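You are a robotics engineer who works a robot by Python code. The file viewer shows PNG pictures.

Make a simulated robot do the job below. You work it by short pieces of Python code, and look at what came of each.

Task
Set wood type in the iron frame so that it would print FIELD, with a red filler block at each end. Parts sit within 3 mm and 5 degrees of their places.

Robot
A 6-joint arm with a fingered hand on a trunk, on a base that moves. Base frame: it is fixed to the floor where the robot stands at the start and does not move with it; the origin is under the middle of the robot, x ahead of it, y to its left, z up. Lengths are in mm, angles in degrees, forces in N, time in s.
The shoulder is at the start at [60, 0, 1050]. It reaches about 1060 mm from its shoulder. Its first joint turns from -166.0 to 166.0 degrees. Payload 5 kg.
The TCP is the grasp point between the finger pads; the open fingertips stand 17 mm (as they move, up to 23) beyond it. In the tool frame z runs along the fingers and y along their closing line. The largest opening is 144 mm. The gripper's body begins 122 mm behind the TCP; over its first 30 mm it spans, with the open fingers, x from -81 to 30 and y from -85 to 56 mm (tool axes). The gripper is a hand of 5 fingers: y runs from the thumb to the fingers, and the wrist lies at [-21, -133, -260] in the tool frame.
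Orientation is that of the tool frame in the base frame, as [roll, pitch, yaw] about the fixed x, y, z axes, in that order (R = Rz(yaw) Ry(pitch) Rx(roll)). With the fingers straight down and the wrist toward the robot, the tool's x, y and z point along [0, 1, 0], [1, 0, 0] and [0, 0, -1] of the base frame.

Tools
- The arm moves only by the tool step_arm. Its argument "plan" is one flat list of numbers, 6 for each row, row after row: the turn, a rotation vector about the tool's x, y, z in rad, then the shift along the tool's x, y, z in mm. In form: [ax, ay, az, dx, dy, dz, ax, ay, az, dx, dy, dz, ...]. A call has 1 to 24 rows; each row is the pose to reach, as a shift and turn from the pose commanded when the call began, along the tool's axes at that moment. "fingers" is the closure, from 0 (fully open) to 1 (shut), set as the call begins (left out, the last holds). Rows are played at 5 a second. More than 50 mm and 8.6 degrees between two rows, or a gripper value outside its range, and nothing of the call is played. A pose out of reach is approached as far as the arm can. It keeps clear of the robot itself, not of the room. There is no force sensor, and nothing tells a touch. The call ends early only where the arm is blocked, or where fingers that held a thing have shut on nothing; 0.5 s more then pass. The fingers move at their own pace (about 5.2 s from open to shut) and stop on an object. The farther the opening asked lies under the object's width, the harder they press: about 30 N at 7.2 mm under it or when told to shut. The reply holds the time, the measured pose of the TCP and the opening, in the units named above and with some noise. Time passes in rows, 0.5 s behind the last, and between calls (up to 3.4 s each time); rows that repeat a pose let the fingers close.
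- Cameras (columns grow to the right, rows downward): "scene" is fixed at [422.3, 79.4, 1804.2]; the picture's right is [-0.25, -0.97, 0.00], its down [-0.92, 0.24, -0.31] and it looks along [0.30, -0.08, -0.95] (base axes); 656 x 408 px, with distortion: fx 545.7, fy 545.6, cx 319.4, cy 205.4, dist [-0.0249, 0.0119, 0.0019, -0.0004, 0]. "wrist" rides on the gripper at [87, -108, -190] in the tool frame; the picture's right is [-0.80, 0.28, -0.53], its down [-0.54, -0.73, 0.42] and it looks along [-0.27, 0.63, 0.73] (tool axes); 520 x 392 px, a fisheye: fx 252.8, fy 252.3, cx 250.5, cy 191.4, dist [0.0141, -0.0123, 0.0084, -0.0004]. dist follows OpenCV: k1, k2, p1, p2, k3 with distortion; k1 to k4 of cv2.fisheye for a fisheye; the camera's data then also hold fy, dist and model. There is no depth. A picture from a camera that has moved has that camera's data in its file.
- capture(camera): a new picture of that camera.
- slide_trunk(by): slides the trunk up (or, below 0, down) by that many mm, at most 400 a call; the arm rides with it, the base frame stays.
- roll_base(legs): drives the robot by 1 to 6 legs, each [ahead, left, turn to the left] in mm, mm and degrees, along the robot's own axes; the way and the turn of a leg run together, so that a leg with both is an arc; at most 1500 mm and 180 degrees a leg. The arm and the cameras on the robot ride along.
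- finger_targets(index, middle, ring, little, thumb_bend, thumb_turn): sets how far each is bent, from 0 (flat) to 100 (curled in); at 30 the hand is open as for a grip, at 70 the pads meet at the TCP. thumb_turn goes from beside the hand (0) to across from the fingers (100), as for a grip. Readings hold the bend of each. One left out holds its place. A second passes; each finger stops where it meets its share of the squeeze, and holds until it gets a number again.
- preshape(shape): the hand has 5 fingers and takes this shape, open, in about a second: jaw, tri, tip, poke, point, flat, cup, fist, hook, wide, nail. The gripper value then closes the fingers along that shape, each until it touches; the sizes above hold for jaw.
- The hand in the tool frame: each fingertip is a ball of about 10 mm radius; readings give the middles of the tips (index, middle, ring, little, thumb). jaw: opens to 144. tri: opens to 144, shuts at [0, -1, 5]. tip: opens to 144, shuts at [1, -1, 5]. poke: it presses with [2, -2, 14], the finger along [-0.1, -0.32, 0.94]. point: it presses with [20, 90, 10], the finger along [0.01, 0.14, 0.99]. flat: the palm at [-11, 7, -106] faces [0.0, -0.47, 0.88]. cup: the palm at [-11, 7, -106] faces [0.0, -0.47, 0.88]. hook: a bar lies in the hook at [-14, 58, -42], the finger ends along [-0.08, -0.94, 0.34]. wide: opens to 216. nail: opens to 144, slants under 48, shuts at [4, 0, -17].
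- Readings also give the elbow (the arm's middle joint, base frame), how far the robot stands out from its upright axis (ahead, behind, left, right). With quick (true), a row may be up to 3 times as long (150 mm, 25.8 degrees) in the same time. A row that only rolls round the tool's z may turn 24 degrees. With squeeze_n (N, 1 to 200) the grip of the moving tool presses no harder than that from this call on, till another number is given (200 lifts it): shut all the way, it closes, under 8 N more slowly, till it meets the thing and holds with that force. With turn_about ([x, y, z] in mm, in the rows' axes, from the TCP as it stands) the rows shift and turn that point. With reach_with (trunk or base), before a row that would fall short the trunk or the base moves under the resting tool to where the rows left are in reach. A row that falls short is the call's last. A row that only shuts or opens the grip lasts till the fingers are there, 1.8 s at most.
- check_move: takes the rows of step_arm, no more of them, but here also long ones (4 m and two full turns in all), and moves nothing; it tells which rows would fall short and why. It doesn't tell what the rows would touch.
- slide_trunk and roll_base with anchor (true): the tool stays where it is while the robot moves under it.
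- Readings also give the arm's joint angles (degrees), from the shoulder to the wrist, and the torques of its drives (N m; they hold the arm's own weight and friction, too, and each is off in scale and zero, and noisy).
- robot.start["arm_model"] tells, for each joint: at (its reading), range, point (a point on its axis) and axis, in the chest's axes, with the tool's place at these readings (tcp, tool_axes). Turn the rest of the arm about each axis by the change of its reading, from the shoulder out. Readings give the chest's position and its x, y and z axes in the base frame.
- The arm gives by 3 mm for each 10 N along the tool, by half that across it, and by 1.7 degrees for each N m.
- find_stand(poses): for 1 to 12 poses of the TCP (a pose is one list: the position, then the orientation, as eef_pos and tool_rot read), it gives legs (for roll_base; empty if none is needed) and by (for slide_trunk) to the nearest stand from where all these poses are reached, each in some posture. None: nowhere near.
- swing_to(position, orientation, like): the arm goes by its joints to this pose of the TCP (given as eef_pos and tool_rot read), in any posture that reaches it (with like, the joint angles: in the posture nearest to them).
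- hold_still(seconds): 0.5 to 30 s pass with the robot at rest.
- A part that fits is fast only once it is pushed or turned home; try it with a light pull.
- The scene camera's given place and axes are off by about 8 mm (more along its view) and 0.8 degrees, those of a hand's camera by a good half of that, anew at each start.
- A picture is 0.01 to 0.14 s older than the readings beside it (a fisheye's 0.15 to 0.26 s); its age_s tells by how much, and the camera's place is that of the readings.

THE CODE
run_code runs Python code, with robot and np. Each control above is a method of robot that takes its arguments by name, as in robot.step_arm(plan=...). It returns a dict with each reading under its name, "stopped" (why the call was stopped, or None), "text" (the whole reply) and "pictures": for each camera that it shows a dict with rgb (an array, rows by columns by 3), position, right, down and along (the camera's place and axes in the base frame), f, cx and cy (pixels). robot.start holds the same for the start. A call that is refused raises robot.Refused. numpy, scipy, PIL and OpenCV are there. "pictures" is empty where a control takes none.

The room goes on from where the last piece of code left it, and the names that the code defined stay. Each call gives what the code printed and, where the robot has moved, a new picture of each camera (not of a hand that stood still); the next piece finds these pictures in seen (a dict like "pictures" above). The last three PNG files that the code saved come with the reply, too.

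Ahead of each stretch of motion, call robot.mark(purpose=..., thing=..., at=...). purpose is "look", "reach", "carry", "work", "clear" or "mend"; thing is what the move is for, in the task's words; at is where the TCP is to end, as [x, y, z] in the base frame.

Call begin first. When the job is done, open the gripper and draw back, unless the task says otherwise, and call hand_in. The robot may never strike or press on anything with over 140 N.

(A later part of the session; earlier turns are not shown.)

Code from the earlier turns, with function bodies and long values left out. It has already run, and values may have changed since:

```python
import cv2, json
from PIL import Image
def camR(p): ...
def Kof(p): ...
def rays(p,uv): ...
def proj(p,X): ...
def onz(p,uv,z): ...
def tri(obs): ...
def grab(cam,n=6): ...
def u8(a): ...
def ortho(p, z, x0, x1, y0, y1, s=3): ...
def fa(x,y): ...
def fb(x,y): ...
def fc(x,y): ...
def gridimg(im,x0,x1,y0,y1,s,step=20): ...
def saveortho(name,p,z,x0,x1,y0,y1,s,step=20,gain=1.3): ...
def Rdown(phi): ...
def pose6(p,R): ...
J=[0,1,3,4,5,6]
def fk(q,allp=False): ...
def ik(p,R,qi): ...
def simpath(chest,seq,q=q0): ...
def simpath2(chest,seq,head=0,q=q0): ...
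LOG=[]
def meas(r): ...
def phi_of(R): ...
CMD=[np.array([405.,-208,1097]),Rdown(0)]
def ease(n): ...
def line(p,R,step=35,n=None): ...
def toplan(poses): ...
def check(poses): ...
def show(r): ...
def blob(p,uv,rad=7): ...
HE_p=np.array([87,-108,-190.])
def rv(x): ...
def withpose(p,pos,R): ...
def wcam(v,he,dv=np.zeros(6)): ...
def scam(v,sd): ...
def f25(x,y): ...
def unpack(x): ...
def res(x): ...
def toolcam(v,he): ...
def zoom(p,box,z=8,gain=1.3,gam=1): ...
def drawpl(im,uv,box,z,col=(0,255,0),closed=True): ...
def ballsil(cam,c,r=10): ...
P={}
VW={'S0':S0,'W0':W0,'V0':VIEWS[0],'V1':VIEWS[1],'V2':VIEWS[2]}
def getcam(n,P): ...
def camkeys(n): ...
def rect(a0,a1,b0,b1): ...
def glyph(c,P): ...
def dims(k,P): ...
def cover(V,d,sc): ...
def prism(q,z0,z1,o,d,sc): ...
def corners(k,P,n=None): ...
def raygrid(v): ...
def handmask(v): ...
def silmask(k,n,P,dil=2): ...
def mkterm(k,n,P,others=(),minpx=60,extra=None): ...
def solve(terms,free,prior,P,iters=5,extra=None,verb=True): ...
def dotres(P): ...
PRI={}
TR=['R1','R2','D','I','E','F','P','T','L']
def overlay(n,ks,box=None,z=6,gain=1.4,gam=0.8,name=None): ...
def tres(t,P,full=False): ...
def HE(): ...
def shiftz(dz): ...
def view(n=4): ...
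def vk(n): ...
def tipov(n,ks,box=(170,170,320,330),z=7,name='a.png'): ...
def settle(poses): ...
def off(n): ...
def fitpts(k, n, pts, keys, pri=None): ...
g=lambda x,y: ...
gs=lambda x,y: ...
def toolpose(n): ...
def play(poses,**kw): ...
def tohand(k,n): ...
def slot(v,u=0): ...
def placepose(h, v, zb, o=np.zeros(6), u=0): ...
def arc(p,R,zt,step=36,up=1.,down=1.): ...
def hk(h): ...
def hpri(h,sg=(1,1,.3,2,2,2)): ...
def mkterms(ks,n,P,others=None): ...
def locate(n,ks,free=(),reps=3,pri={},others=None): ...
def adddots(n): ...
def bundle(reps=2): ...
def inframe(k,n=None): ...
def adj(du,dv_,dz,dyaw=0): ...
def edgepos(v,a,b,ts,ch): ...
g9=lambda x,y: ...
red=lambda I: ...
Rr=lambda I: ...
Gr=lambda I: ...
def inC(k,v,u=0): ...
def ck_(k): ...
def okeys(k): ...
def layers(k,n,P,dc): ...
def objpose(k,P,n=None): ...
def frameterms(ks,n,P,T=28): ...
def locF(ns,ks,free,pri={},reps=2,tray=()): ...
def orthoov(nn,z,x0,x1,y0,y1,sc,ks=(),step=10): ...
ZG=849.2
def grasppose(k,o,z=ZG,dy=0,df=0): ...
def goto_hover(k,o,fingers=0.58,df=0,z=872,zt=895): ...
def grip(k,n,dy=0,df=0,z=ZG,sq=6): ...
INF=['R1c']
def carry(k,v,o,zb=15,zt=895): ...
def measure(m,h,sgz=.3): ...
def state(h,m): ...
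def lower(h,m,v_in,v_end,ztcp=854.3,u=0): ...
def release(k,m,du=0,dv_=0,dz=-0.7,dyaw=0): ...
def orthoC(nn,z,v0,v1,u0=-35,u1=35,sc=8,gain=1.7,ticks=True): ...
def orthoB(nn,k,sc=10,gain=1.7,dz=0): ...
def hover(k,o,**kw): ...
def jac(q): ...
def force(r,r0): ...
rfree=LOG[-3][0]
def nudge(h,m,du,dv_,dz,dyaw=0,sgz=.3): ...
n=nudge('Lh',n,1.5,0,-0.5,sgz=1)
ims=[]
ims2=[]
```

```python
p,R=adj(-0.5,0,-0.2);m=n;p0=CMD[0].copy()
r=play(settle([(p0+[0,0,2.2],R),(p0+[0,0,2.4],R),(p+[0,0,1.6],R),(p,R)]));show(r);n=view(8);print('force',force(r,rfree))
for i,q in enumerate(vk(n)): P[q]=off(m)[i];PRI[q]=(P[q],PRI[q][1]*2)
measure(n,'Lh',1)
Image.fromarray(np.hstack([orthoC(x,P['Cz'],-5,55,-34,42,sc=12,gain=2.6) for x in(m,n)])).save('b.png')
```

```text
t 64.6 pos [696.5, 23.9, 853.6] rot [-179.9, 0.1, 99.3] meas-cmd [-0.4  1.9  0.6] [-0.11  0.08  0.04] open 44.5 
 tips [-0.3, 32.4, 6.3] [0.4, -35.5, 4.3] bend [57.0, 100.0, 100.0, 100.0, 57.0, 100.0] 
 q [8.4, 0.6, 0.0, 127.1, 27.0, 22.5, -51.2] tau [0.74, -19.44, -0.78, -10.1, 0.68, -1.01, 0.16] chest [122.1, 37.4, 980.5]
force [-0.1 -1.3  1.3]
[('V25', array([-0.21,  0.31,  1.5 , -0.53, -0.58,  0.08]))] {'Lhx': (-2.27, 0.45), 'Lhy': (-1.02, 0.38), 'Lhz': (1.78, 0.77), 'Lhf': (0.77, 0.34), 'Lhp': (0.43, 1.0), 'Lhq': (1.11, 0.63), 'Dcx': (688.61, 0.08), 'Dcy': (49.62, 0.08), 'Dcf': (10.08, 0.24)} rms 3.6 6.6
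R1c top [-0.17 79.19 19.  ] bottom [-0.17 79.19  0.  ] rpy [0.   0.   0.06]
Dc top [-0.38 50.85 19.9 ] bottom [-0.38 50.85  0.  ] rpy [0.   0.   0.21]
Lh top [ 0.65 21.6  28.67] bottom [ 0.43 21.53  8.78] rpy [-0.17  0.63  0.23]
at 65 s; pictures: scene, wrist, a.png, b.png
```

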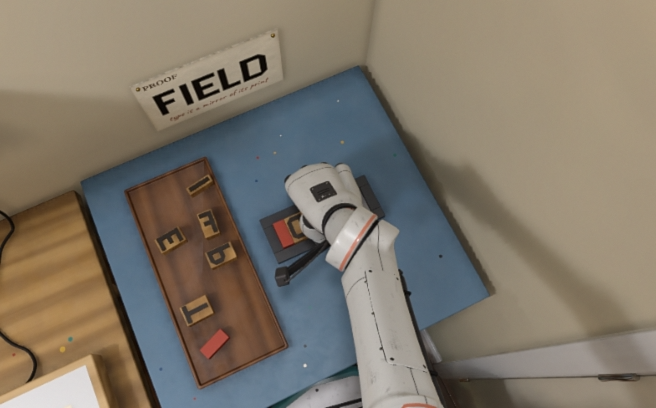

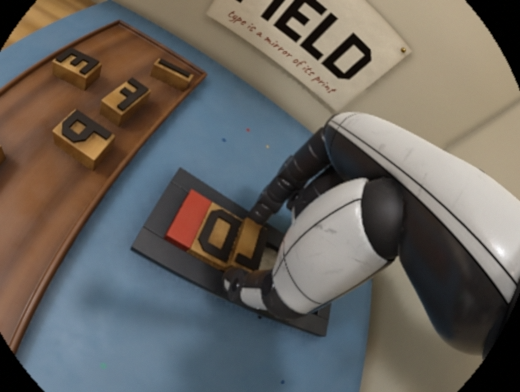

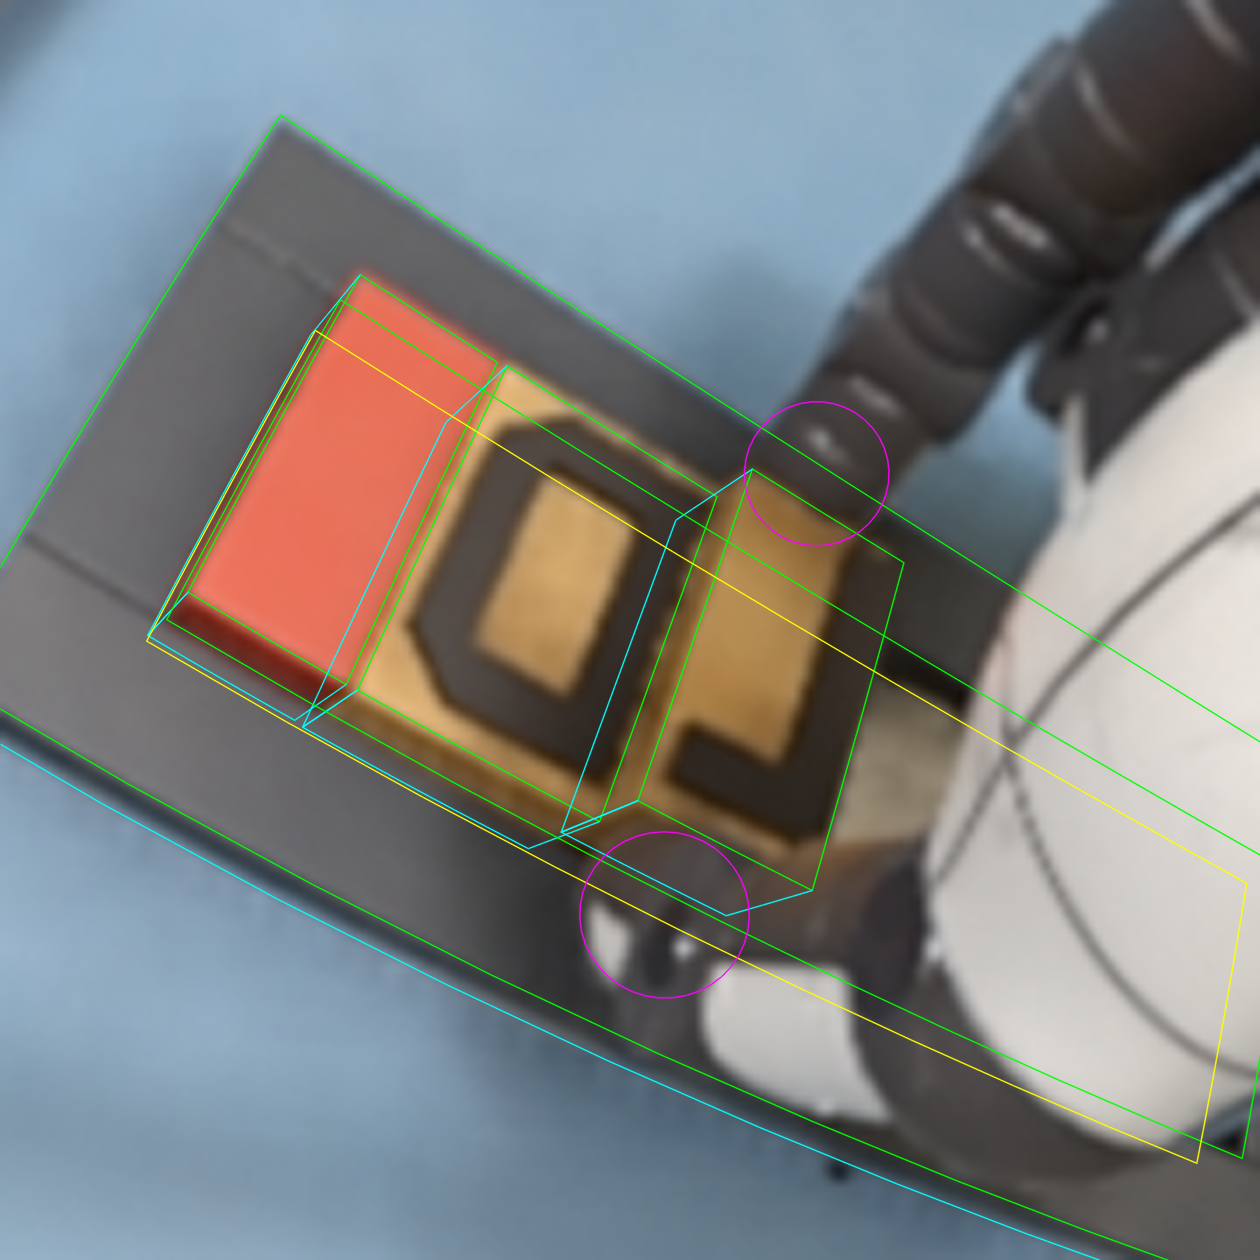

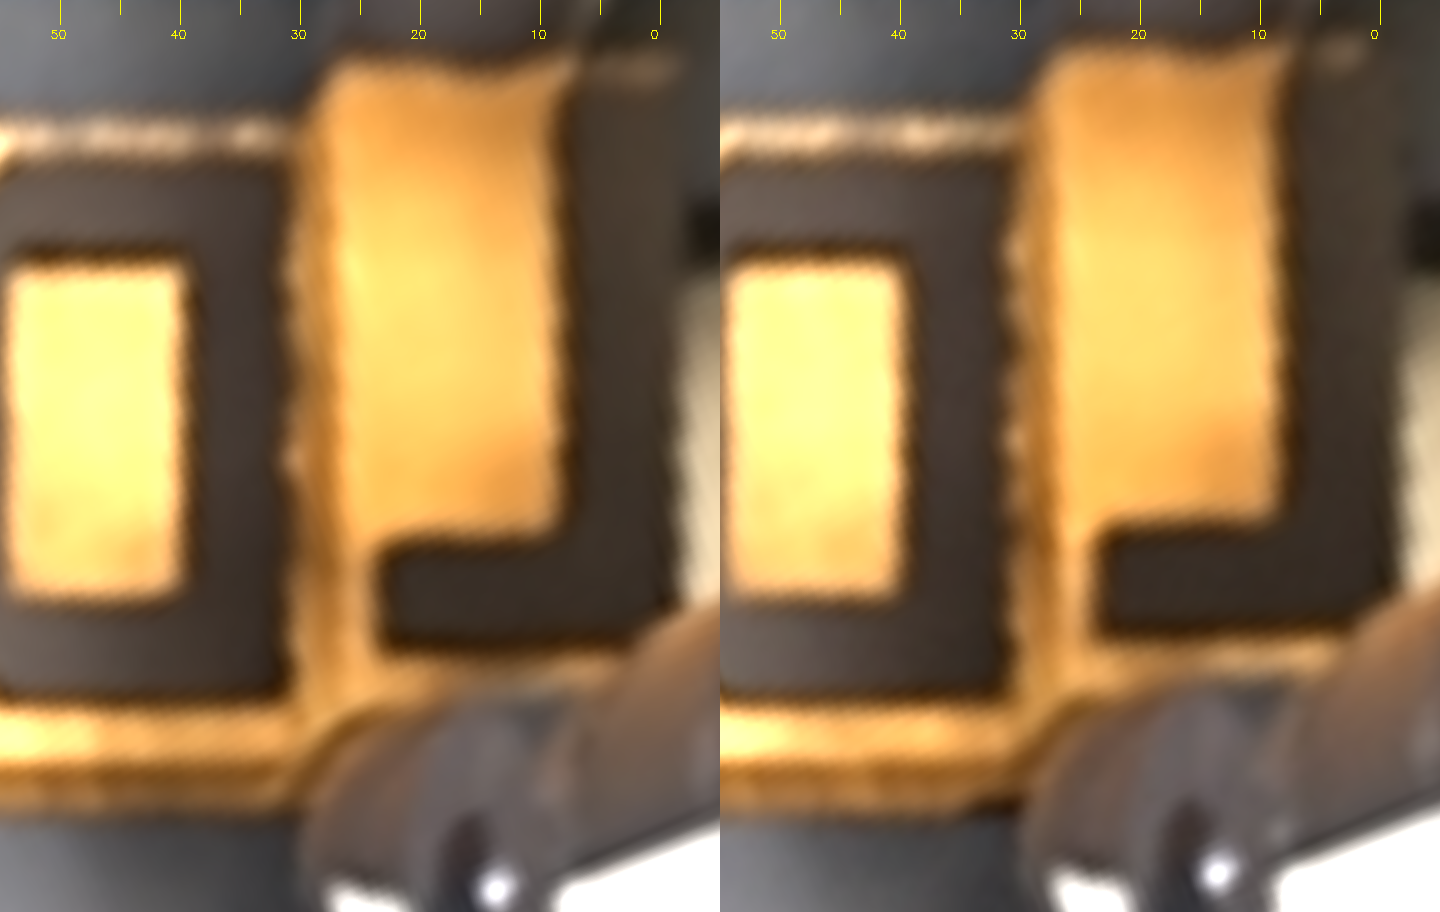

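```python
p,R=adj(-0.7,-0.7,-0.2);m=n
r=play(settle([(p+[0,0,1.6],R),(p,R)]));show(r);n=view(8);print('force',force(r,rfree))
for i,q in enumerate(vk(n)): P[q]=off(m)[i];PRI[q]=(P[q],PRI[q][1]*2)
measure(n,'Lh',1)
Image.fromarray(np.hstack([orthoC(x,P['Cz'],-5,55,-34,42,sc=12,gain=2.6) for x in(m,n)])).save('b.png')
```

```text
t 65.5 pos [696.1, 23.6, 853.4] rot [-179.9, 0.1, 99.3] meas-cmd [-0.3  2.4  0.6] [-0.11  0.08  0.04] open 44.5 
 tips [-0.3, 32.4, 6.3] [0.4, -35.5, 4.3] bend [57.0, 100.0, 100.0, 100.0, 57.0, 100.0] 
 q [8.5, 0.6, 0.0, 127.2, 27.2, 22.6, -51.4] tau [0.92, -20.09, -0.82, -10.47, 0.53, -1.22, 0.18] chest [122.1, 37.5, 980.5]
force [ 0.5 -0.5  0.1]
[('V26', array([-0.63,  0.65,  0.6 , -0.47, -0.51,  0.04]))] {'Lhx': (-2.29, 0.45), 'Lhy': (-0.86, 0.37), 'Lhz': (1.88, 0.77), 'Lhf': (0.9, 0.38), 'Lhp': (0.78, 0.97), 'Lhq': (1.23, 0.67), 'Dcx': (688.4, 0.07), 'Dcy': (49.48, 0.07), 'Dcf': (9.72, 0.2)} rms 3.5 6.2
R1c top [-0.17 79.19 19.  ] bottom [-0.17 79.19  0.  ] rpy [0.   0.   0.06]
Dc top [-0.6  50.75 19.9 ] bottom [-0.6  50.75  0.  ] rpy [ 0.    0.   -0.14]
Lh top [-0.42 21.46 27.68] bottom [-0.7  21.54  7.78] rpy [0.25 0.81 0.33]
at 66 s; pictures: scene, wrist, a.png, b.png
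```

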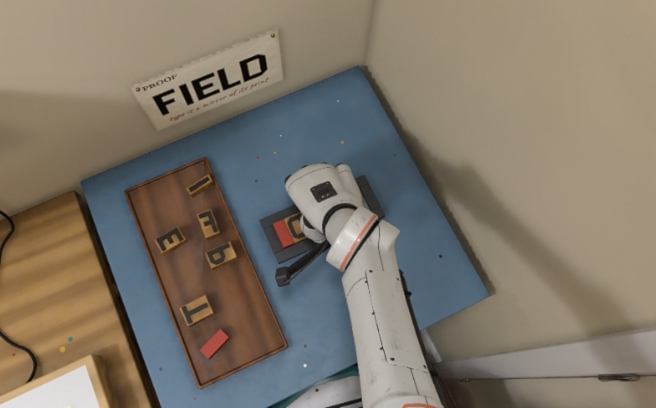

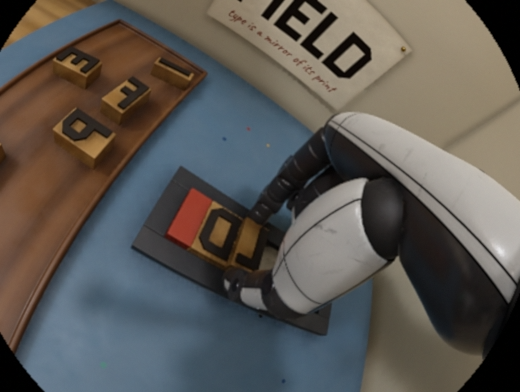

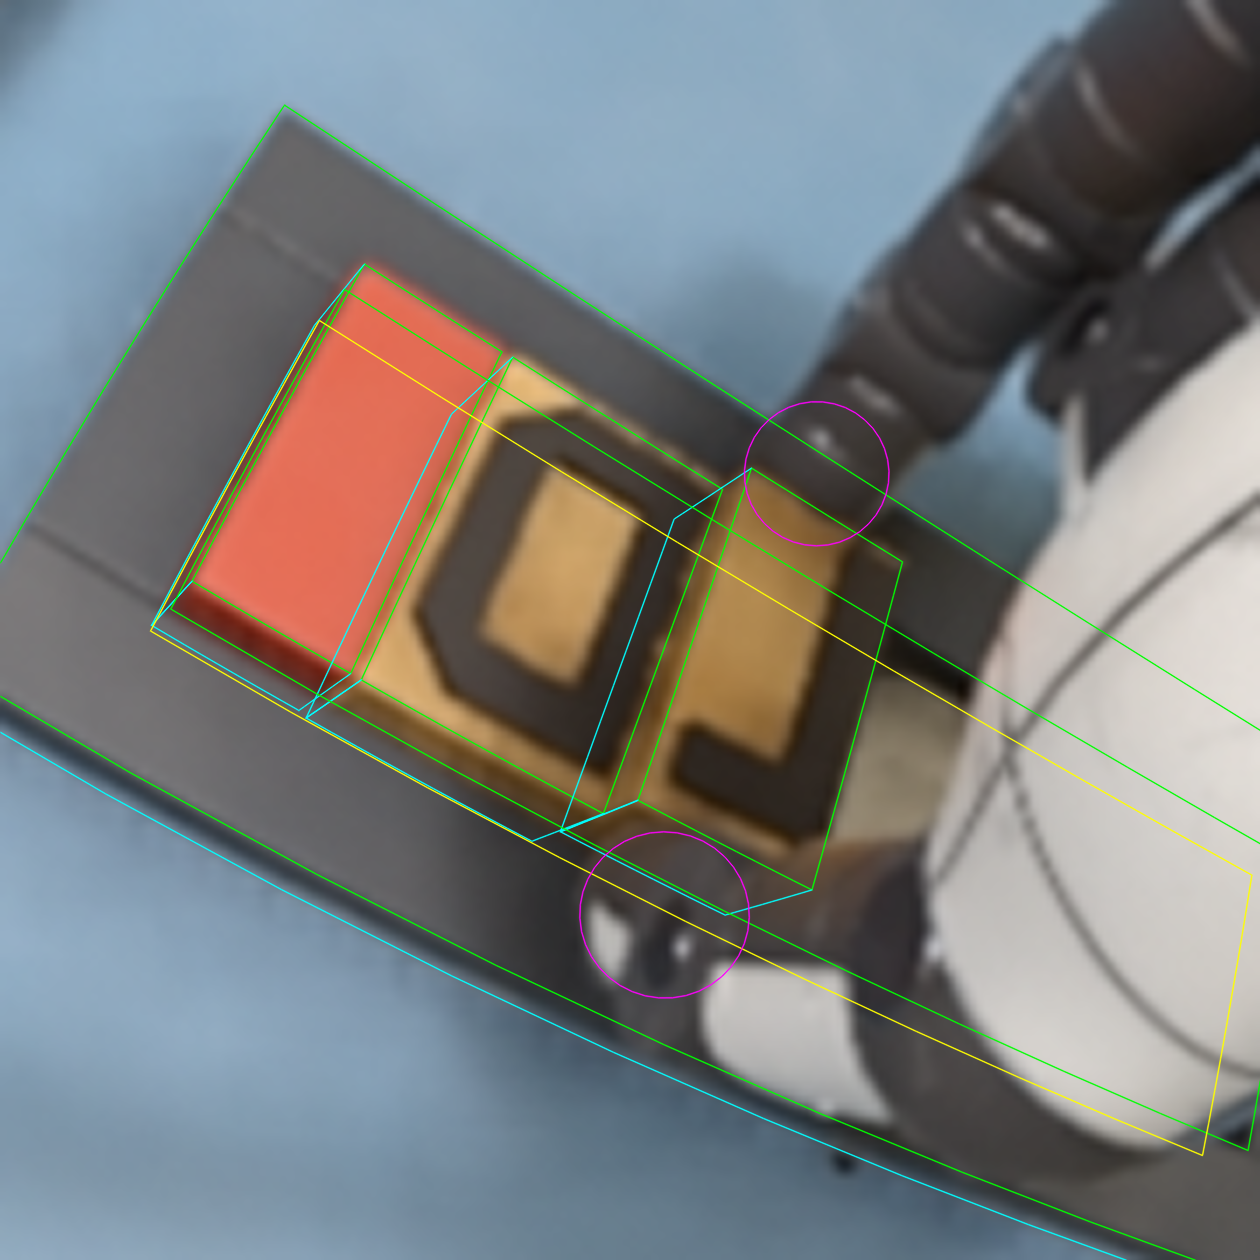

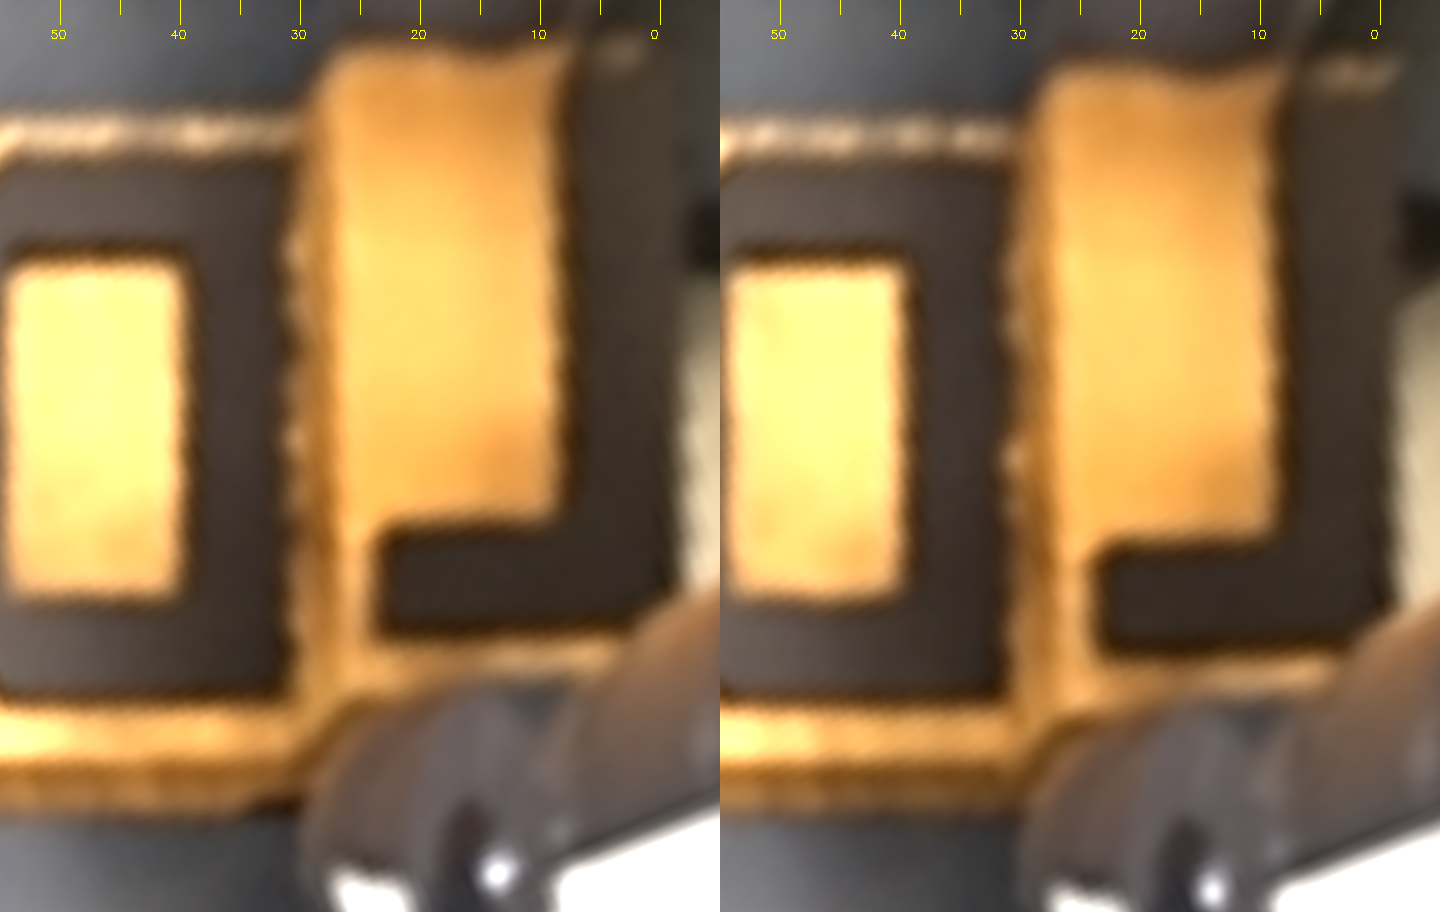

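```python
n=release('L',n,du=0.2,dz=-0.4)
Image.fromarray(orthoC(n,P['Cb']+19.7,-5,115,sc=10)).save('b.png')
```

```text
t 67.2 pos [697.1, 22.4, 852.2] rot [-179.9, 0.1, 99.4] meas-cmd [ 0.5  1.2 -0.2] [-0.11  0.08  0.14] open 59.2 
 tips [0.2, 41.9, 6.2] [-0.1, -42.1, 4.3] bend [52.0, 93.0, 95.0, 97.0, 54.0, 100.0] 
 q [8.4, 0.8, 0.0, 127.1, 27.4, 22.5, -51.5] tau [1.75, -20.35, -0.47, -10.19, 0.49, -1.5, 0.18] chest [122.1, 37.6, 980.5]
[('V27', array([ 0.31,  0.88,  0.47, -0.37, -0.36,  0.15]))] {'R1cx': (684.03, 0.09), 'R1cy': (77.14, 0.09), 'R1cf': (9.89, 0.19), 'Dcx': (688.53, 0.1), 'Dcy': (49.21, 0.1), 'Dcf': (9.92, 0.23), 'Lcx': (694.36, 0.13), 'Lcy': (19.86, 0.15), 'Lcf': (9.05, 0.35)} rms 4.1 16.4
R1c top [-0.17 78.75 19.  ] bottom [-0.17 78.75  0.  ] rpy [0.   0.   0.02]
Dc top [-0.53 50.47 19.9 ] bottom [-0.53 50.47  0.  ] rpy [0.   0.   0.05]
Lc top [ 0.18 20.55 19.9 ] bottom [ 0.18 20.55  0.  ] rpy [ 0.    0.   -0.82]
at 67 s; pictures: scene, wrist, a.png, b.png
```

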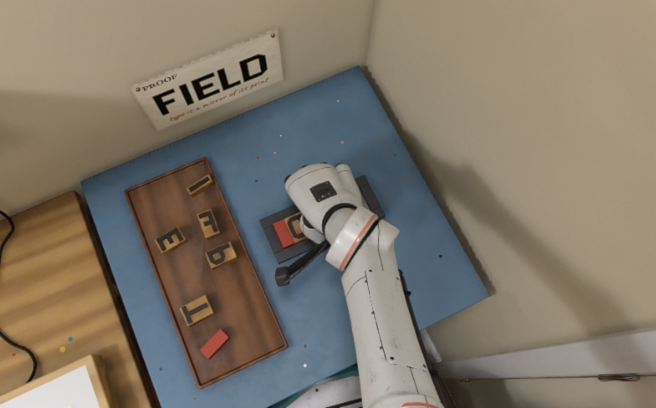

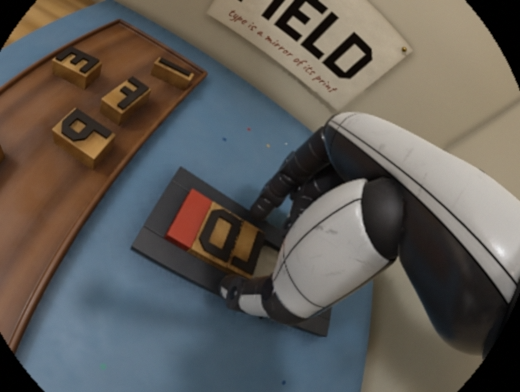

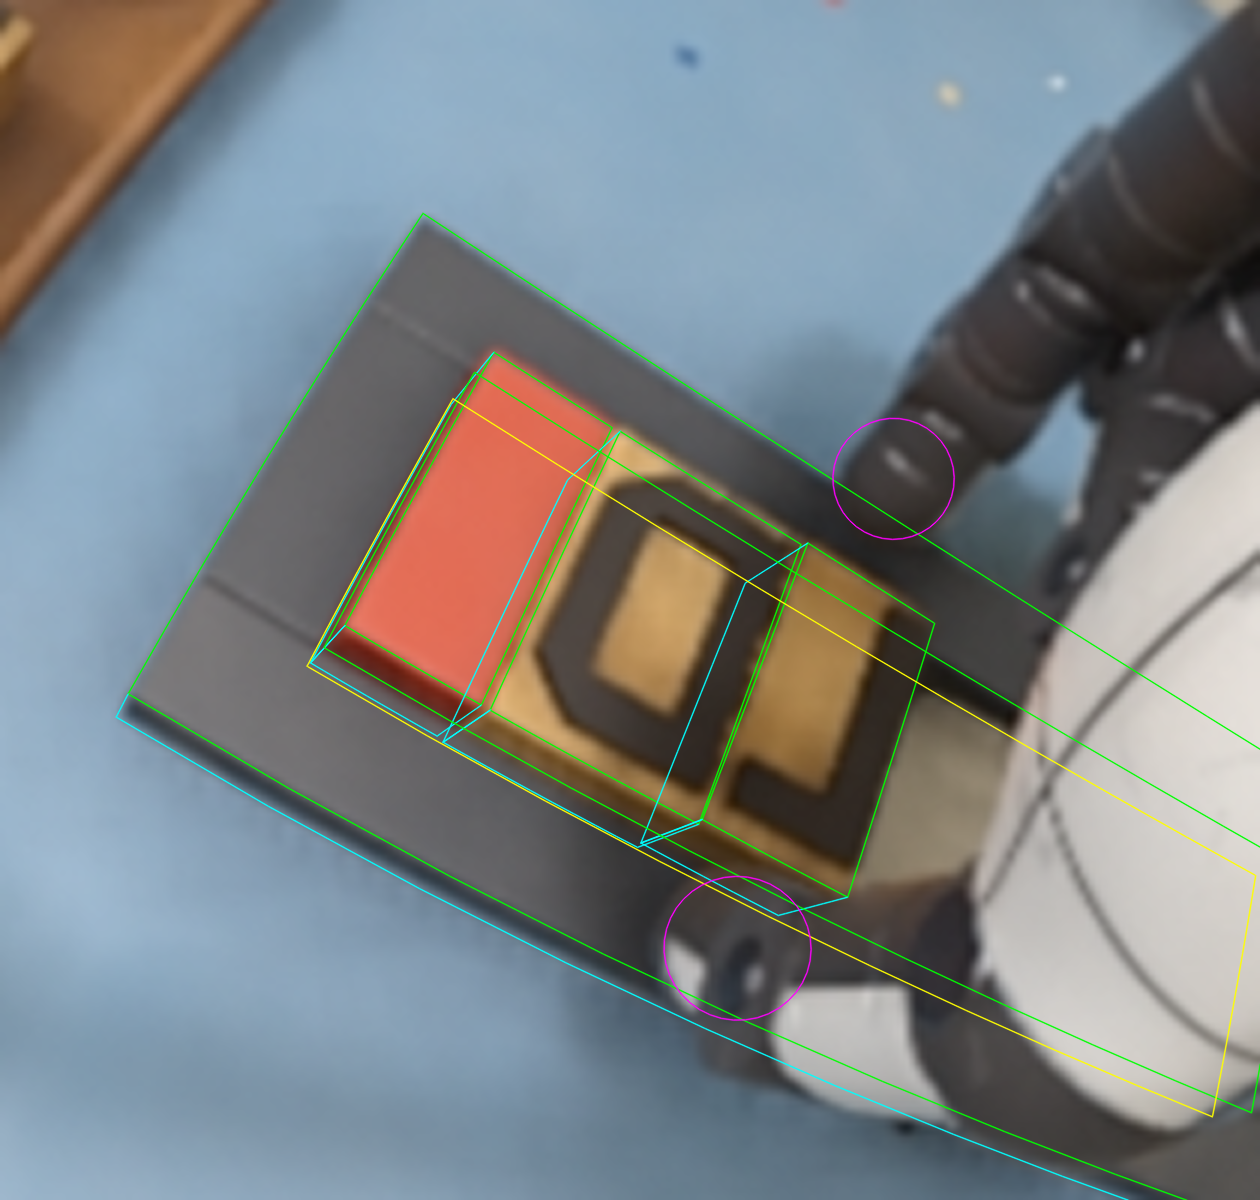

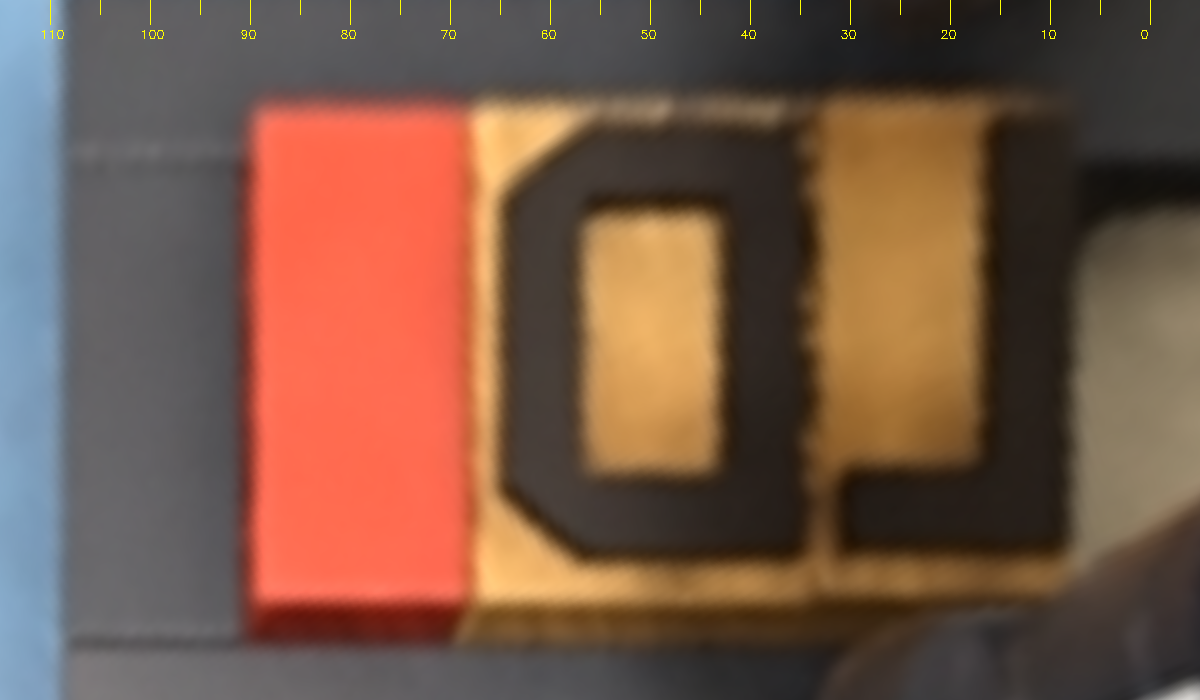

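```python
o_=np.array([1.2,0.6,0.0,.15,.06,0])
n=hover('E',o_)
VW['S8']=grab('scene',4)
```

```text
t 71.8 pos [723.3, 279.5, 871.9] rot [179.9, 0.1, -162.5] meas-cmd [-0.2  1.  -0.1] [ 0.13 -0.07 -0.08] open 59.6 
 tips [0.2, 41.9, 6.2] [-0.1, -42.1, 4.3] bend [52.0, 93.0, 95.0, 96.0, 54.0, 100.0] 
 q [-11.2, 32.1, 0.0, 81.3, 12.1, 89.3, -135.8] tau [1.75, -32.56, -0.29, -9.94, 1.66, 1.9, 0.18] chest [122.9, 37.1, 980.4]
V28 [ 1.46  1.33 -2.07  0.32  0.06  0.03] {} {'R2': 4.6, 'I': 3.9, 'E': 6.2, 'F': 7.0, 'P': 7.5, 'T': 7.4, 'C': 4.2}
V28 [ 1.4   1.42 -2.22  0.25  0.07  0.04] {'Ex': (724.5, 0.07), 'Ey': (279.03, 0.09), 'Ef': (107.47, 0.19)} {'R2': 4.6, 'I': 3.9, 'E': 6.1, 'F': 6.8, 'P': 7.5, 'T': 7.4, 'C': 4.1}
at 72 s; pictures: scene, wrist, a.png
```

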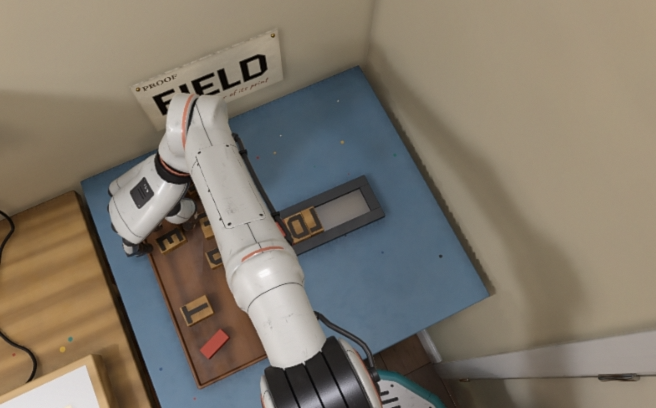

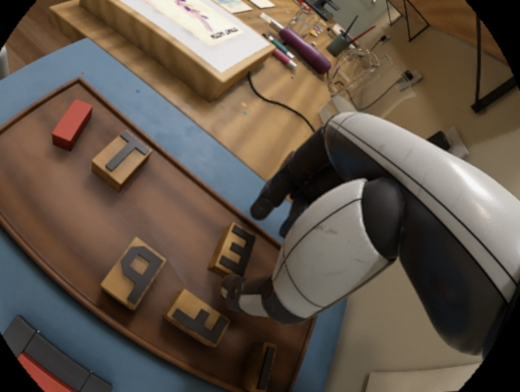

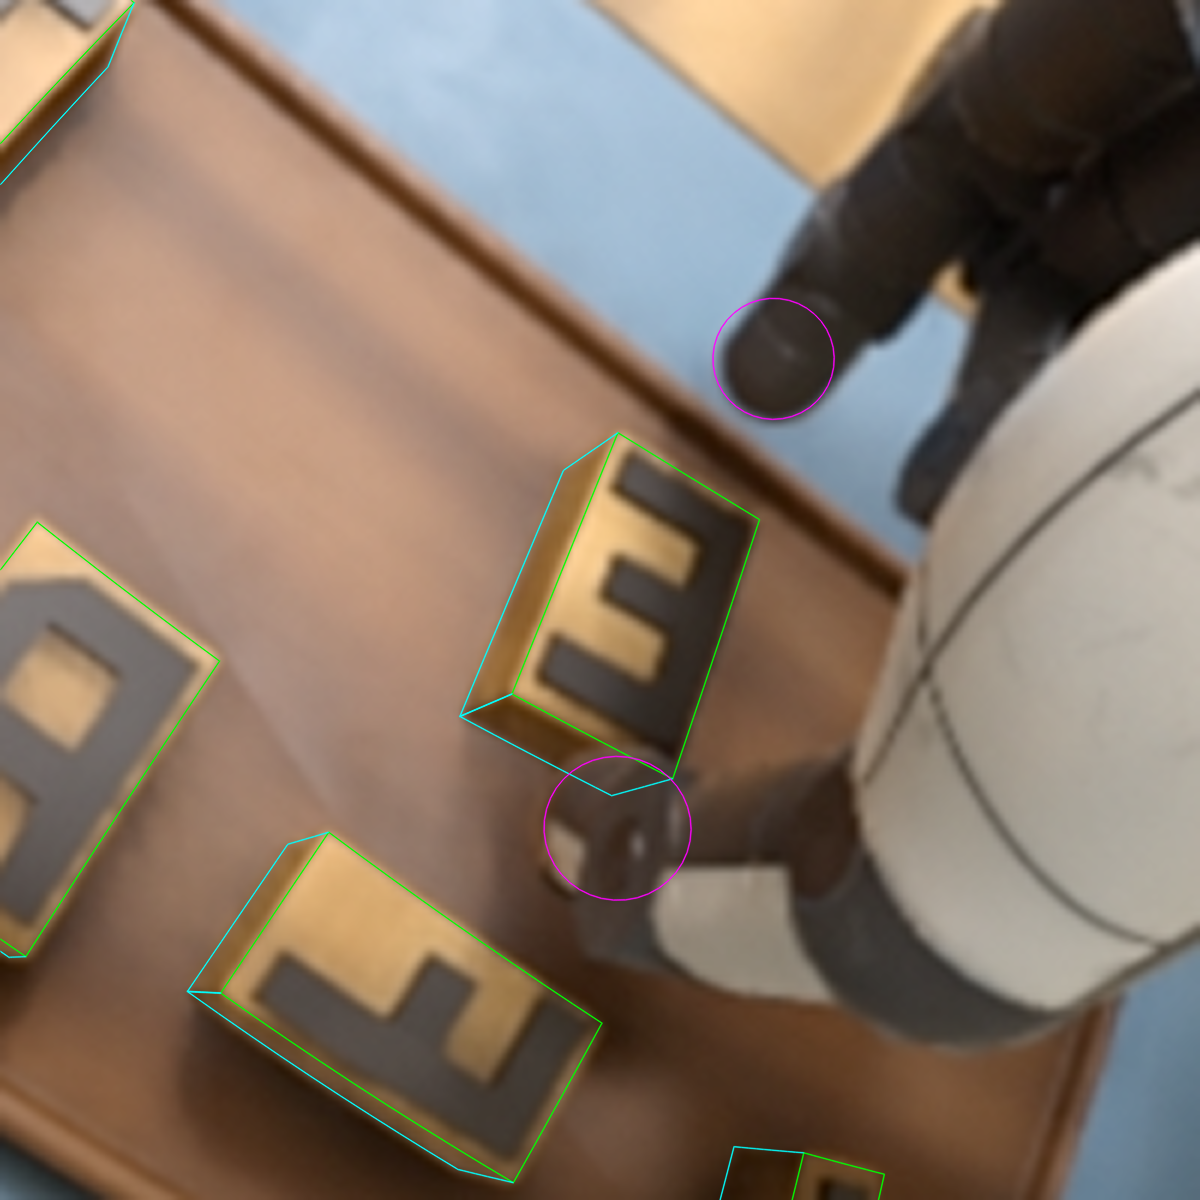

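```python
locate(n,TR,others=TR+INF)
PRI[n+'_2']=(0.1,0.4);locate(n,TR,ck_('E'),others=TR+INF)
def grip(k,n,dy=0,df=0,z=ZG,sq=6):
    p,R=grasppose(k,off(n),z,dy,df)
    r=play(settle([(p+[0,0,16],R),(p+[0,0,6],R),(p,R)]));show(r)
    r=play([(p,R),(p+[0,0,0.01],R)],fingers=1.0,squeeze_n=sq);show(r);m=view()
    for i,q in enumerate(vk(m)): P[q]=off(n)[i];PRI[q]=(P[q],PRI[q][1]*(1.5 if i!=2 else 0.8))
    locate(m,TR,ck_(k));tohand(k,m);tipov(m,[k],box=(190,190,300,320),z=9,name='b.png');return m
assert abs(off(n)[2])<1.3
n=grip('E',n,dy=1.2,z=849.3)
assert 43<LOG[-1][0]['opening']<53
vE=20.6-28
o_=np.array([0.3,0.4,0.4,-.37,-.36,0.1])
n=carry('E',vE-2.5,o_,zt=890);rfree=LOG[-1][0]
locate(n,['C']+TR,others=TR+INF+['Eh'])
measure(n,'Eh')
```

```text
V28 [ 1.4   1.43 -2.22  0.16  0.05  0.04] {} {'R2': 4.6, 'I': 3.8, 'E': 6.1, 'F': 6.9, 'P': 7.5, 'T': 7.3}
V28 [ 1.4   1.33 -1.91  0.28 -0.01  0.02] {'Ex': (724.59, 0.07), 'Ey': (279.12, 0.09), 'Ef': (107.47, 0.19)} {'R2': 4.6, 'I': 3.8, 'E': 6.1, 'F': 7.0, 'P': 7.5, 'T': 7.4}
Traceback (most recent call last):
  File "code57", line 10, in <module>
    assert abs(off(n)[2])<1.3
           ^^^^^^^^^^^^^^^^^^
AssertionError
at 72 s; pictures: none, as the robot has not moved
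```

```python
for nn in['V2','V5','V7','V9','V10','V14','V15','V16','V19','V20','V21','V27','V28']:
    v=VW[nn];p_,R_=v['cmd'];r_=[l[0] for l in LOG if np.allclose(l[1],p_)][-1]
    a,B=fk(np.array(r_['joint angles']));CA=np.array(r_['chest axes']).T
    print(nn,p_.round(0),'eef',(v['meas'][0]-p_).round(1),'cam',(v['position']-p_-R_@HE_p).round(1),'fk',(CA@a+r_['chest position']-p_).round(1),'fit',off(nn).round(1))
adddots(n)
for ks in(['R2','T'],['E','F','P']):
    Q=dict(P);tt=mkterms(ks,n,Q,TR);solve(tt,vk(n),{**PRI,n+'_2':(0,2)},Q,5,verb=False);print(ks,[round(float(Q[k]),2) for k in vk(n)])
overlay(n,TR+['C']+INF,box=(0,60,330,392),z=4,name='a.png');
```

```text
V2 [645. 253. 905.] eef [ 0.5 -0.4  0.3] cam [-0.  -1.3 -1. ] fk [-0.   0.4 -0.5] fit [ 2.1  0.6 -0.2  0.3  0.1 -0.2]
V5 [667. 263. 866.] eef [ 0.2  0.4 -0.4] cam [-0.  -2.1 -2.5] fk [-0.8 -0.2 -1.7] fit [ 0.4 -0.5  0.3  0.2  0.   0.2]
V7 [673. 266. 853.] eef [-1.2  0.5  0.8] cam [-0.6 -0.9 -0.5] fk [-1.1  0.4 -1.1] fit [-1.5 -0.3  0.4  0.2  0.2  0.2]
V9 [673. 267. 848.] eef [ 0.7  1.4 -0.5] cam [ 0.3  0.4 -1. ] fk [-0.1  1.4 -1.1] fit [ 1.3  1.1 -0.3  0.1  0.1  0.1]
V10 [685.  76. 865.] eef [ 0.7  0.6 -0.8] cam [-0.5  0.6 -0.4] fk [-0.6  1.7 -1.2] fit [-0.5  1.6 -0.8  0.1  0.1 -0.2]
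V14 [816. 303. 872.] eef [-1.   0.6 -0.1] cam [-0.4  1.6  0.3] fk [0.  0.6 0.2] fit [ 1.4 -0.3  0.1  0.   0.2 -0. ]
V15 [815. 305. 849.] eef [-0.5  1.7  0.3] cam [-0.3  2.3  0.6] fk [-0.   1.  -0.3] fit [ 0.8 -0.3  0.4  0.3 -0.1 -0. ]
V16 [691.  43. 864.] eef [0.4 1.4 1. ] cam [ 1.5  2.4 -0.9] fk [-1.   2.7  0.3] fit [ 0.3 -0.1 -0.1 -0.2  0.  -0.1]
V19 [538. 177. 872.] eef [-0.5  0.9  1. ] cam [-0.4  1.3 -0.1] fk [-2.2  1.   0.2] fit [ 0.8  0.5  1.7 -0.4 -0.4 -0.1]
V20 [538. 176. 847.] eef [0.6 2.4 0.9] cam [ 0.1  3.2 -0.7] fk [-1.   1.9 -0. ] fit [ 1.6  1.2  0.6 -0.3 -0.3 -0.4]
V21 [697.  19. 862.] eef [ 1.2  0.4 -0. ] cam [ 0.6  2.4 -1. ] fk [1.4 1.5 0.2] fit [ 0.8  0.2  0.2 -0.4 -0.4  0.1]
V27 [697.  21. 852.] eef [ 0.5  1.2 -0.2] cam [ 0.1  2.4 -0.5] fk [ 0.9  2.4 -0.4] fit [ 0.3  0.9  0.5 -0.4 -0.4  0.1]
V28 [724. 278. 872.] eef [-0.2  1.  -0.1] cam [-0.4  0.4 -2.2] fk [ 0.9  0.2 -0.5] fit [ 1.4  1.3 -1.9  0.3 -0.   0. ]
V28 11 [-0.1  0. ] 30
V28 12 [-0.1  0.1] 35
['R2', 'T'] [1.48, 1.34, -2.56, 0.15, 0.17, 0.01]
['E', 'F', 'P'] [1.41, 1.4, -2.18, 0.47, -0.09, -0.0]
at 72 s; pictures: a.png
```

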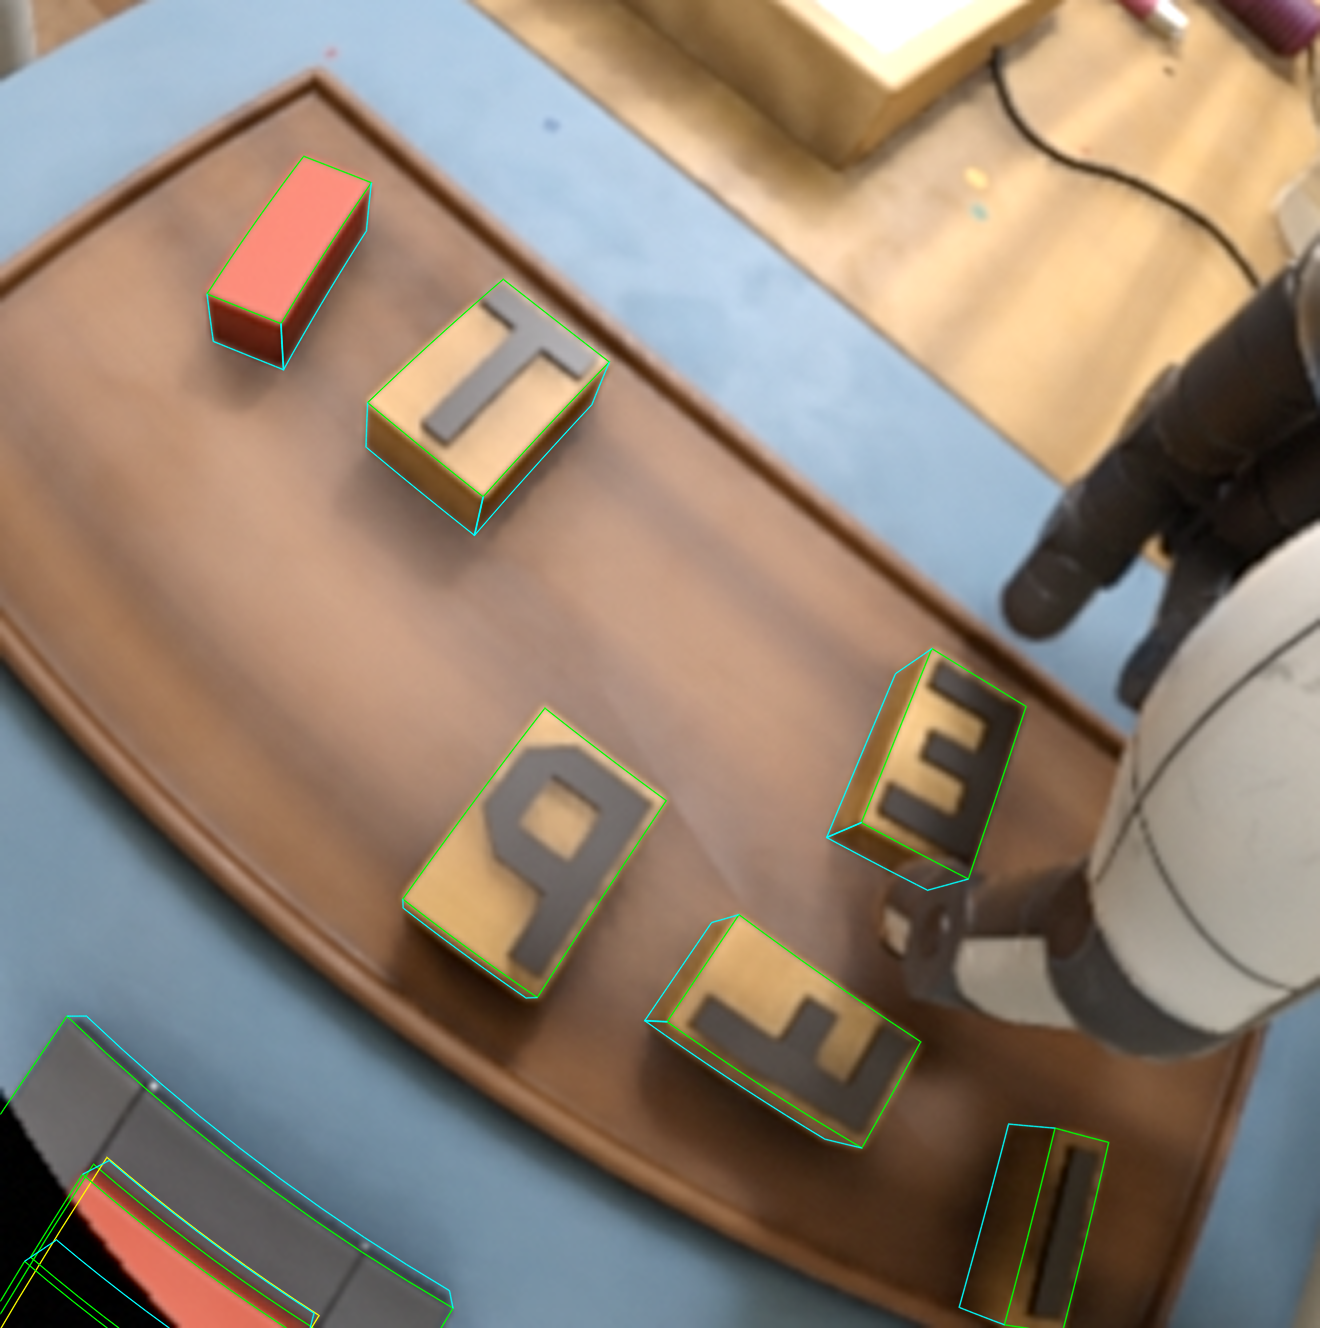

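```python
m=n;n=view(6)
for i,q in enumerate(vk(n)): P[q]=off(m)[i];PRI[q]=(P[q],PRI[q][1]*2)
locate(n,TR,others=TR+INF);print(VW[n]['age_s'],VW[m]['age_s'])
```

```text
V29 [ 1.42  1.41 -2.11  0.22  0.04  0.04] {} {'R2': 4.6, 'I': 3.8, 'E': 6.1, 'F': 6.9, 'P': 7.5, 'T': 7.4}
0.235 0.235
at 72 s; pictures: none, as the robot has not moved
```

```python
def soft(poses):
    a=poses[-2] if len(poses)>1 else CMD;b=poses[-1];d=max(np.linalg.norm(b[0]-a[0]),1e-6)
    return poses[:-1]+[(b[0]+(a[0]-b[0])*min(f,x/d),b[1]) for f,x in((0.4,2.5),(0.12,0.7),(0.02,0.1))]+[b]
def carry(k,v,o,zb=15,zt=895,pitch=0,u=0):
    h=k+'h';p,R=placepose(h,v,zb,o,u)
    R=rv(rv([0,0,P['Cf']])@[0,pitch,0])@R
    robot.mark(purpose='carry',thing='red filler block' if k[0]=='R' else 'wood type '+k,at=list(placepose(h,v,4,o)[0]))
    r=play(soft(arc(p,R,zt)));show(r);m=view(8)
    if k in TR: TR.remove(k)
    for i,q in enumerate(vk(m)): P[q]=o[i];PRI[q]=(o[i],PRI[q][1]*2)
    return m
def goto_hover(k,o,fingers=0.58,df=0,z=872,zt=895,dy=0):
    p,R=grasppose(k,o,z,dy=dy,df=df)
    r=play(soft(arc(p,R,zt)),fingers=fingers);show(r);return view()
P[n+'_2']=-0.7
n=grip('E',n,dy=1.2,z=849.2)
assert 43<LOG[-1][0]['opening']<53
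vE=20.6-28
o_=np.array([0.3,0.4,0.4,-.37,-.36,0.1])
n=carry('E',vE-2.5,o_,zb=16,zt=890,pitch=-3.5,u=0);rfree=LOG[-1][0]
locate(n,['C']+TR,others=TR+INF+['Eh'])
measure(n,'Eh')
```

```text
t 72.8 pos [724.6, 280.6, 849.3] rot [179.9, 0.0, -162.5] meas-cmd [ 1.8  1.7 -0.6] [0.1  0.03 0.07] open 59.6 
 tips [0.2, 41.9, 6.2] [-0.1, -42.1, 4.3] bend [52.0, 93.0, 95.0, 96.0, 54.0, 100.0] 
 q [-11.3, 33.4, 0.0, 82.5, 13.5, 86.9, -136.3] tau [1.39, -32.92, -0.9, -9.41, 1.61, 1.78, 0.14] chest [122.9, 37.1, 980.4]
t 74.3 pos [724.7, 280.4, 849.3] rot [179.9, 0.1, -162.5] meas-cmd [ 1.9  1.5 -0.6] [ 0.13 -0.07  0.07] open 42.9 
 tips [-0.1, 31.9, 6.1] [0.5, -34.8, 3.9] bend [57.0, 97.0, 99.0, 100.0, 57.0, 100.0] 
 q [-11.3, 33.3, 0.0, 82.5, 13.5, 86.9, -136.2] tau [1.47, -32.85, -0.28, -9.81, 1.64, 1.8, 0.1] chest [122.9, 37.1, 980.4]
V30 [ 1.55  0.86 -0.31  0.11  0.07  0.17] {'Ex': (724.78, 0.08), 'Ey': (277.03, 0.1), 'Ef': (107.42, 0.24)} {'R2': 5.0, 'I': 3.3, 'E': 7.9, 'F': 7.2, 'P': 8.1, 'T': 7.5}
Eh [-2.69, 0.41, -1.59, -0.17, -0.03, 0.12]
Traceback (most recent call last):
  File "code60", line 18, in <module>
    assert 43<LOG[-1][0]['opening']<53
           ^^^^^^^^^^^^^^^^^^^^^^^^^^^
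AssertionError
at 74 s; pictures: scene, wrist, b.png
```

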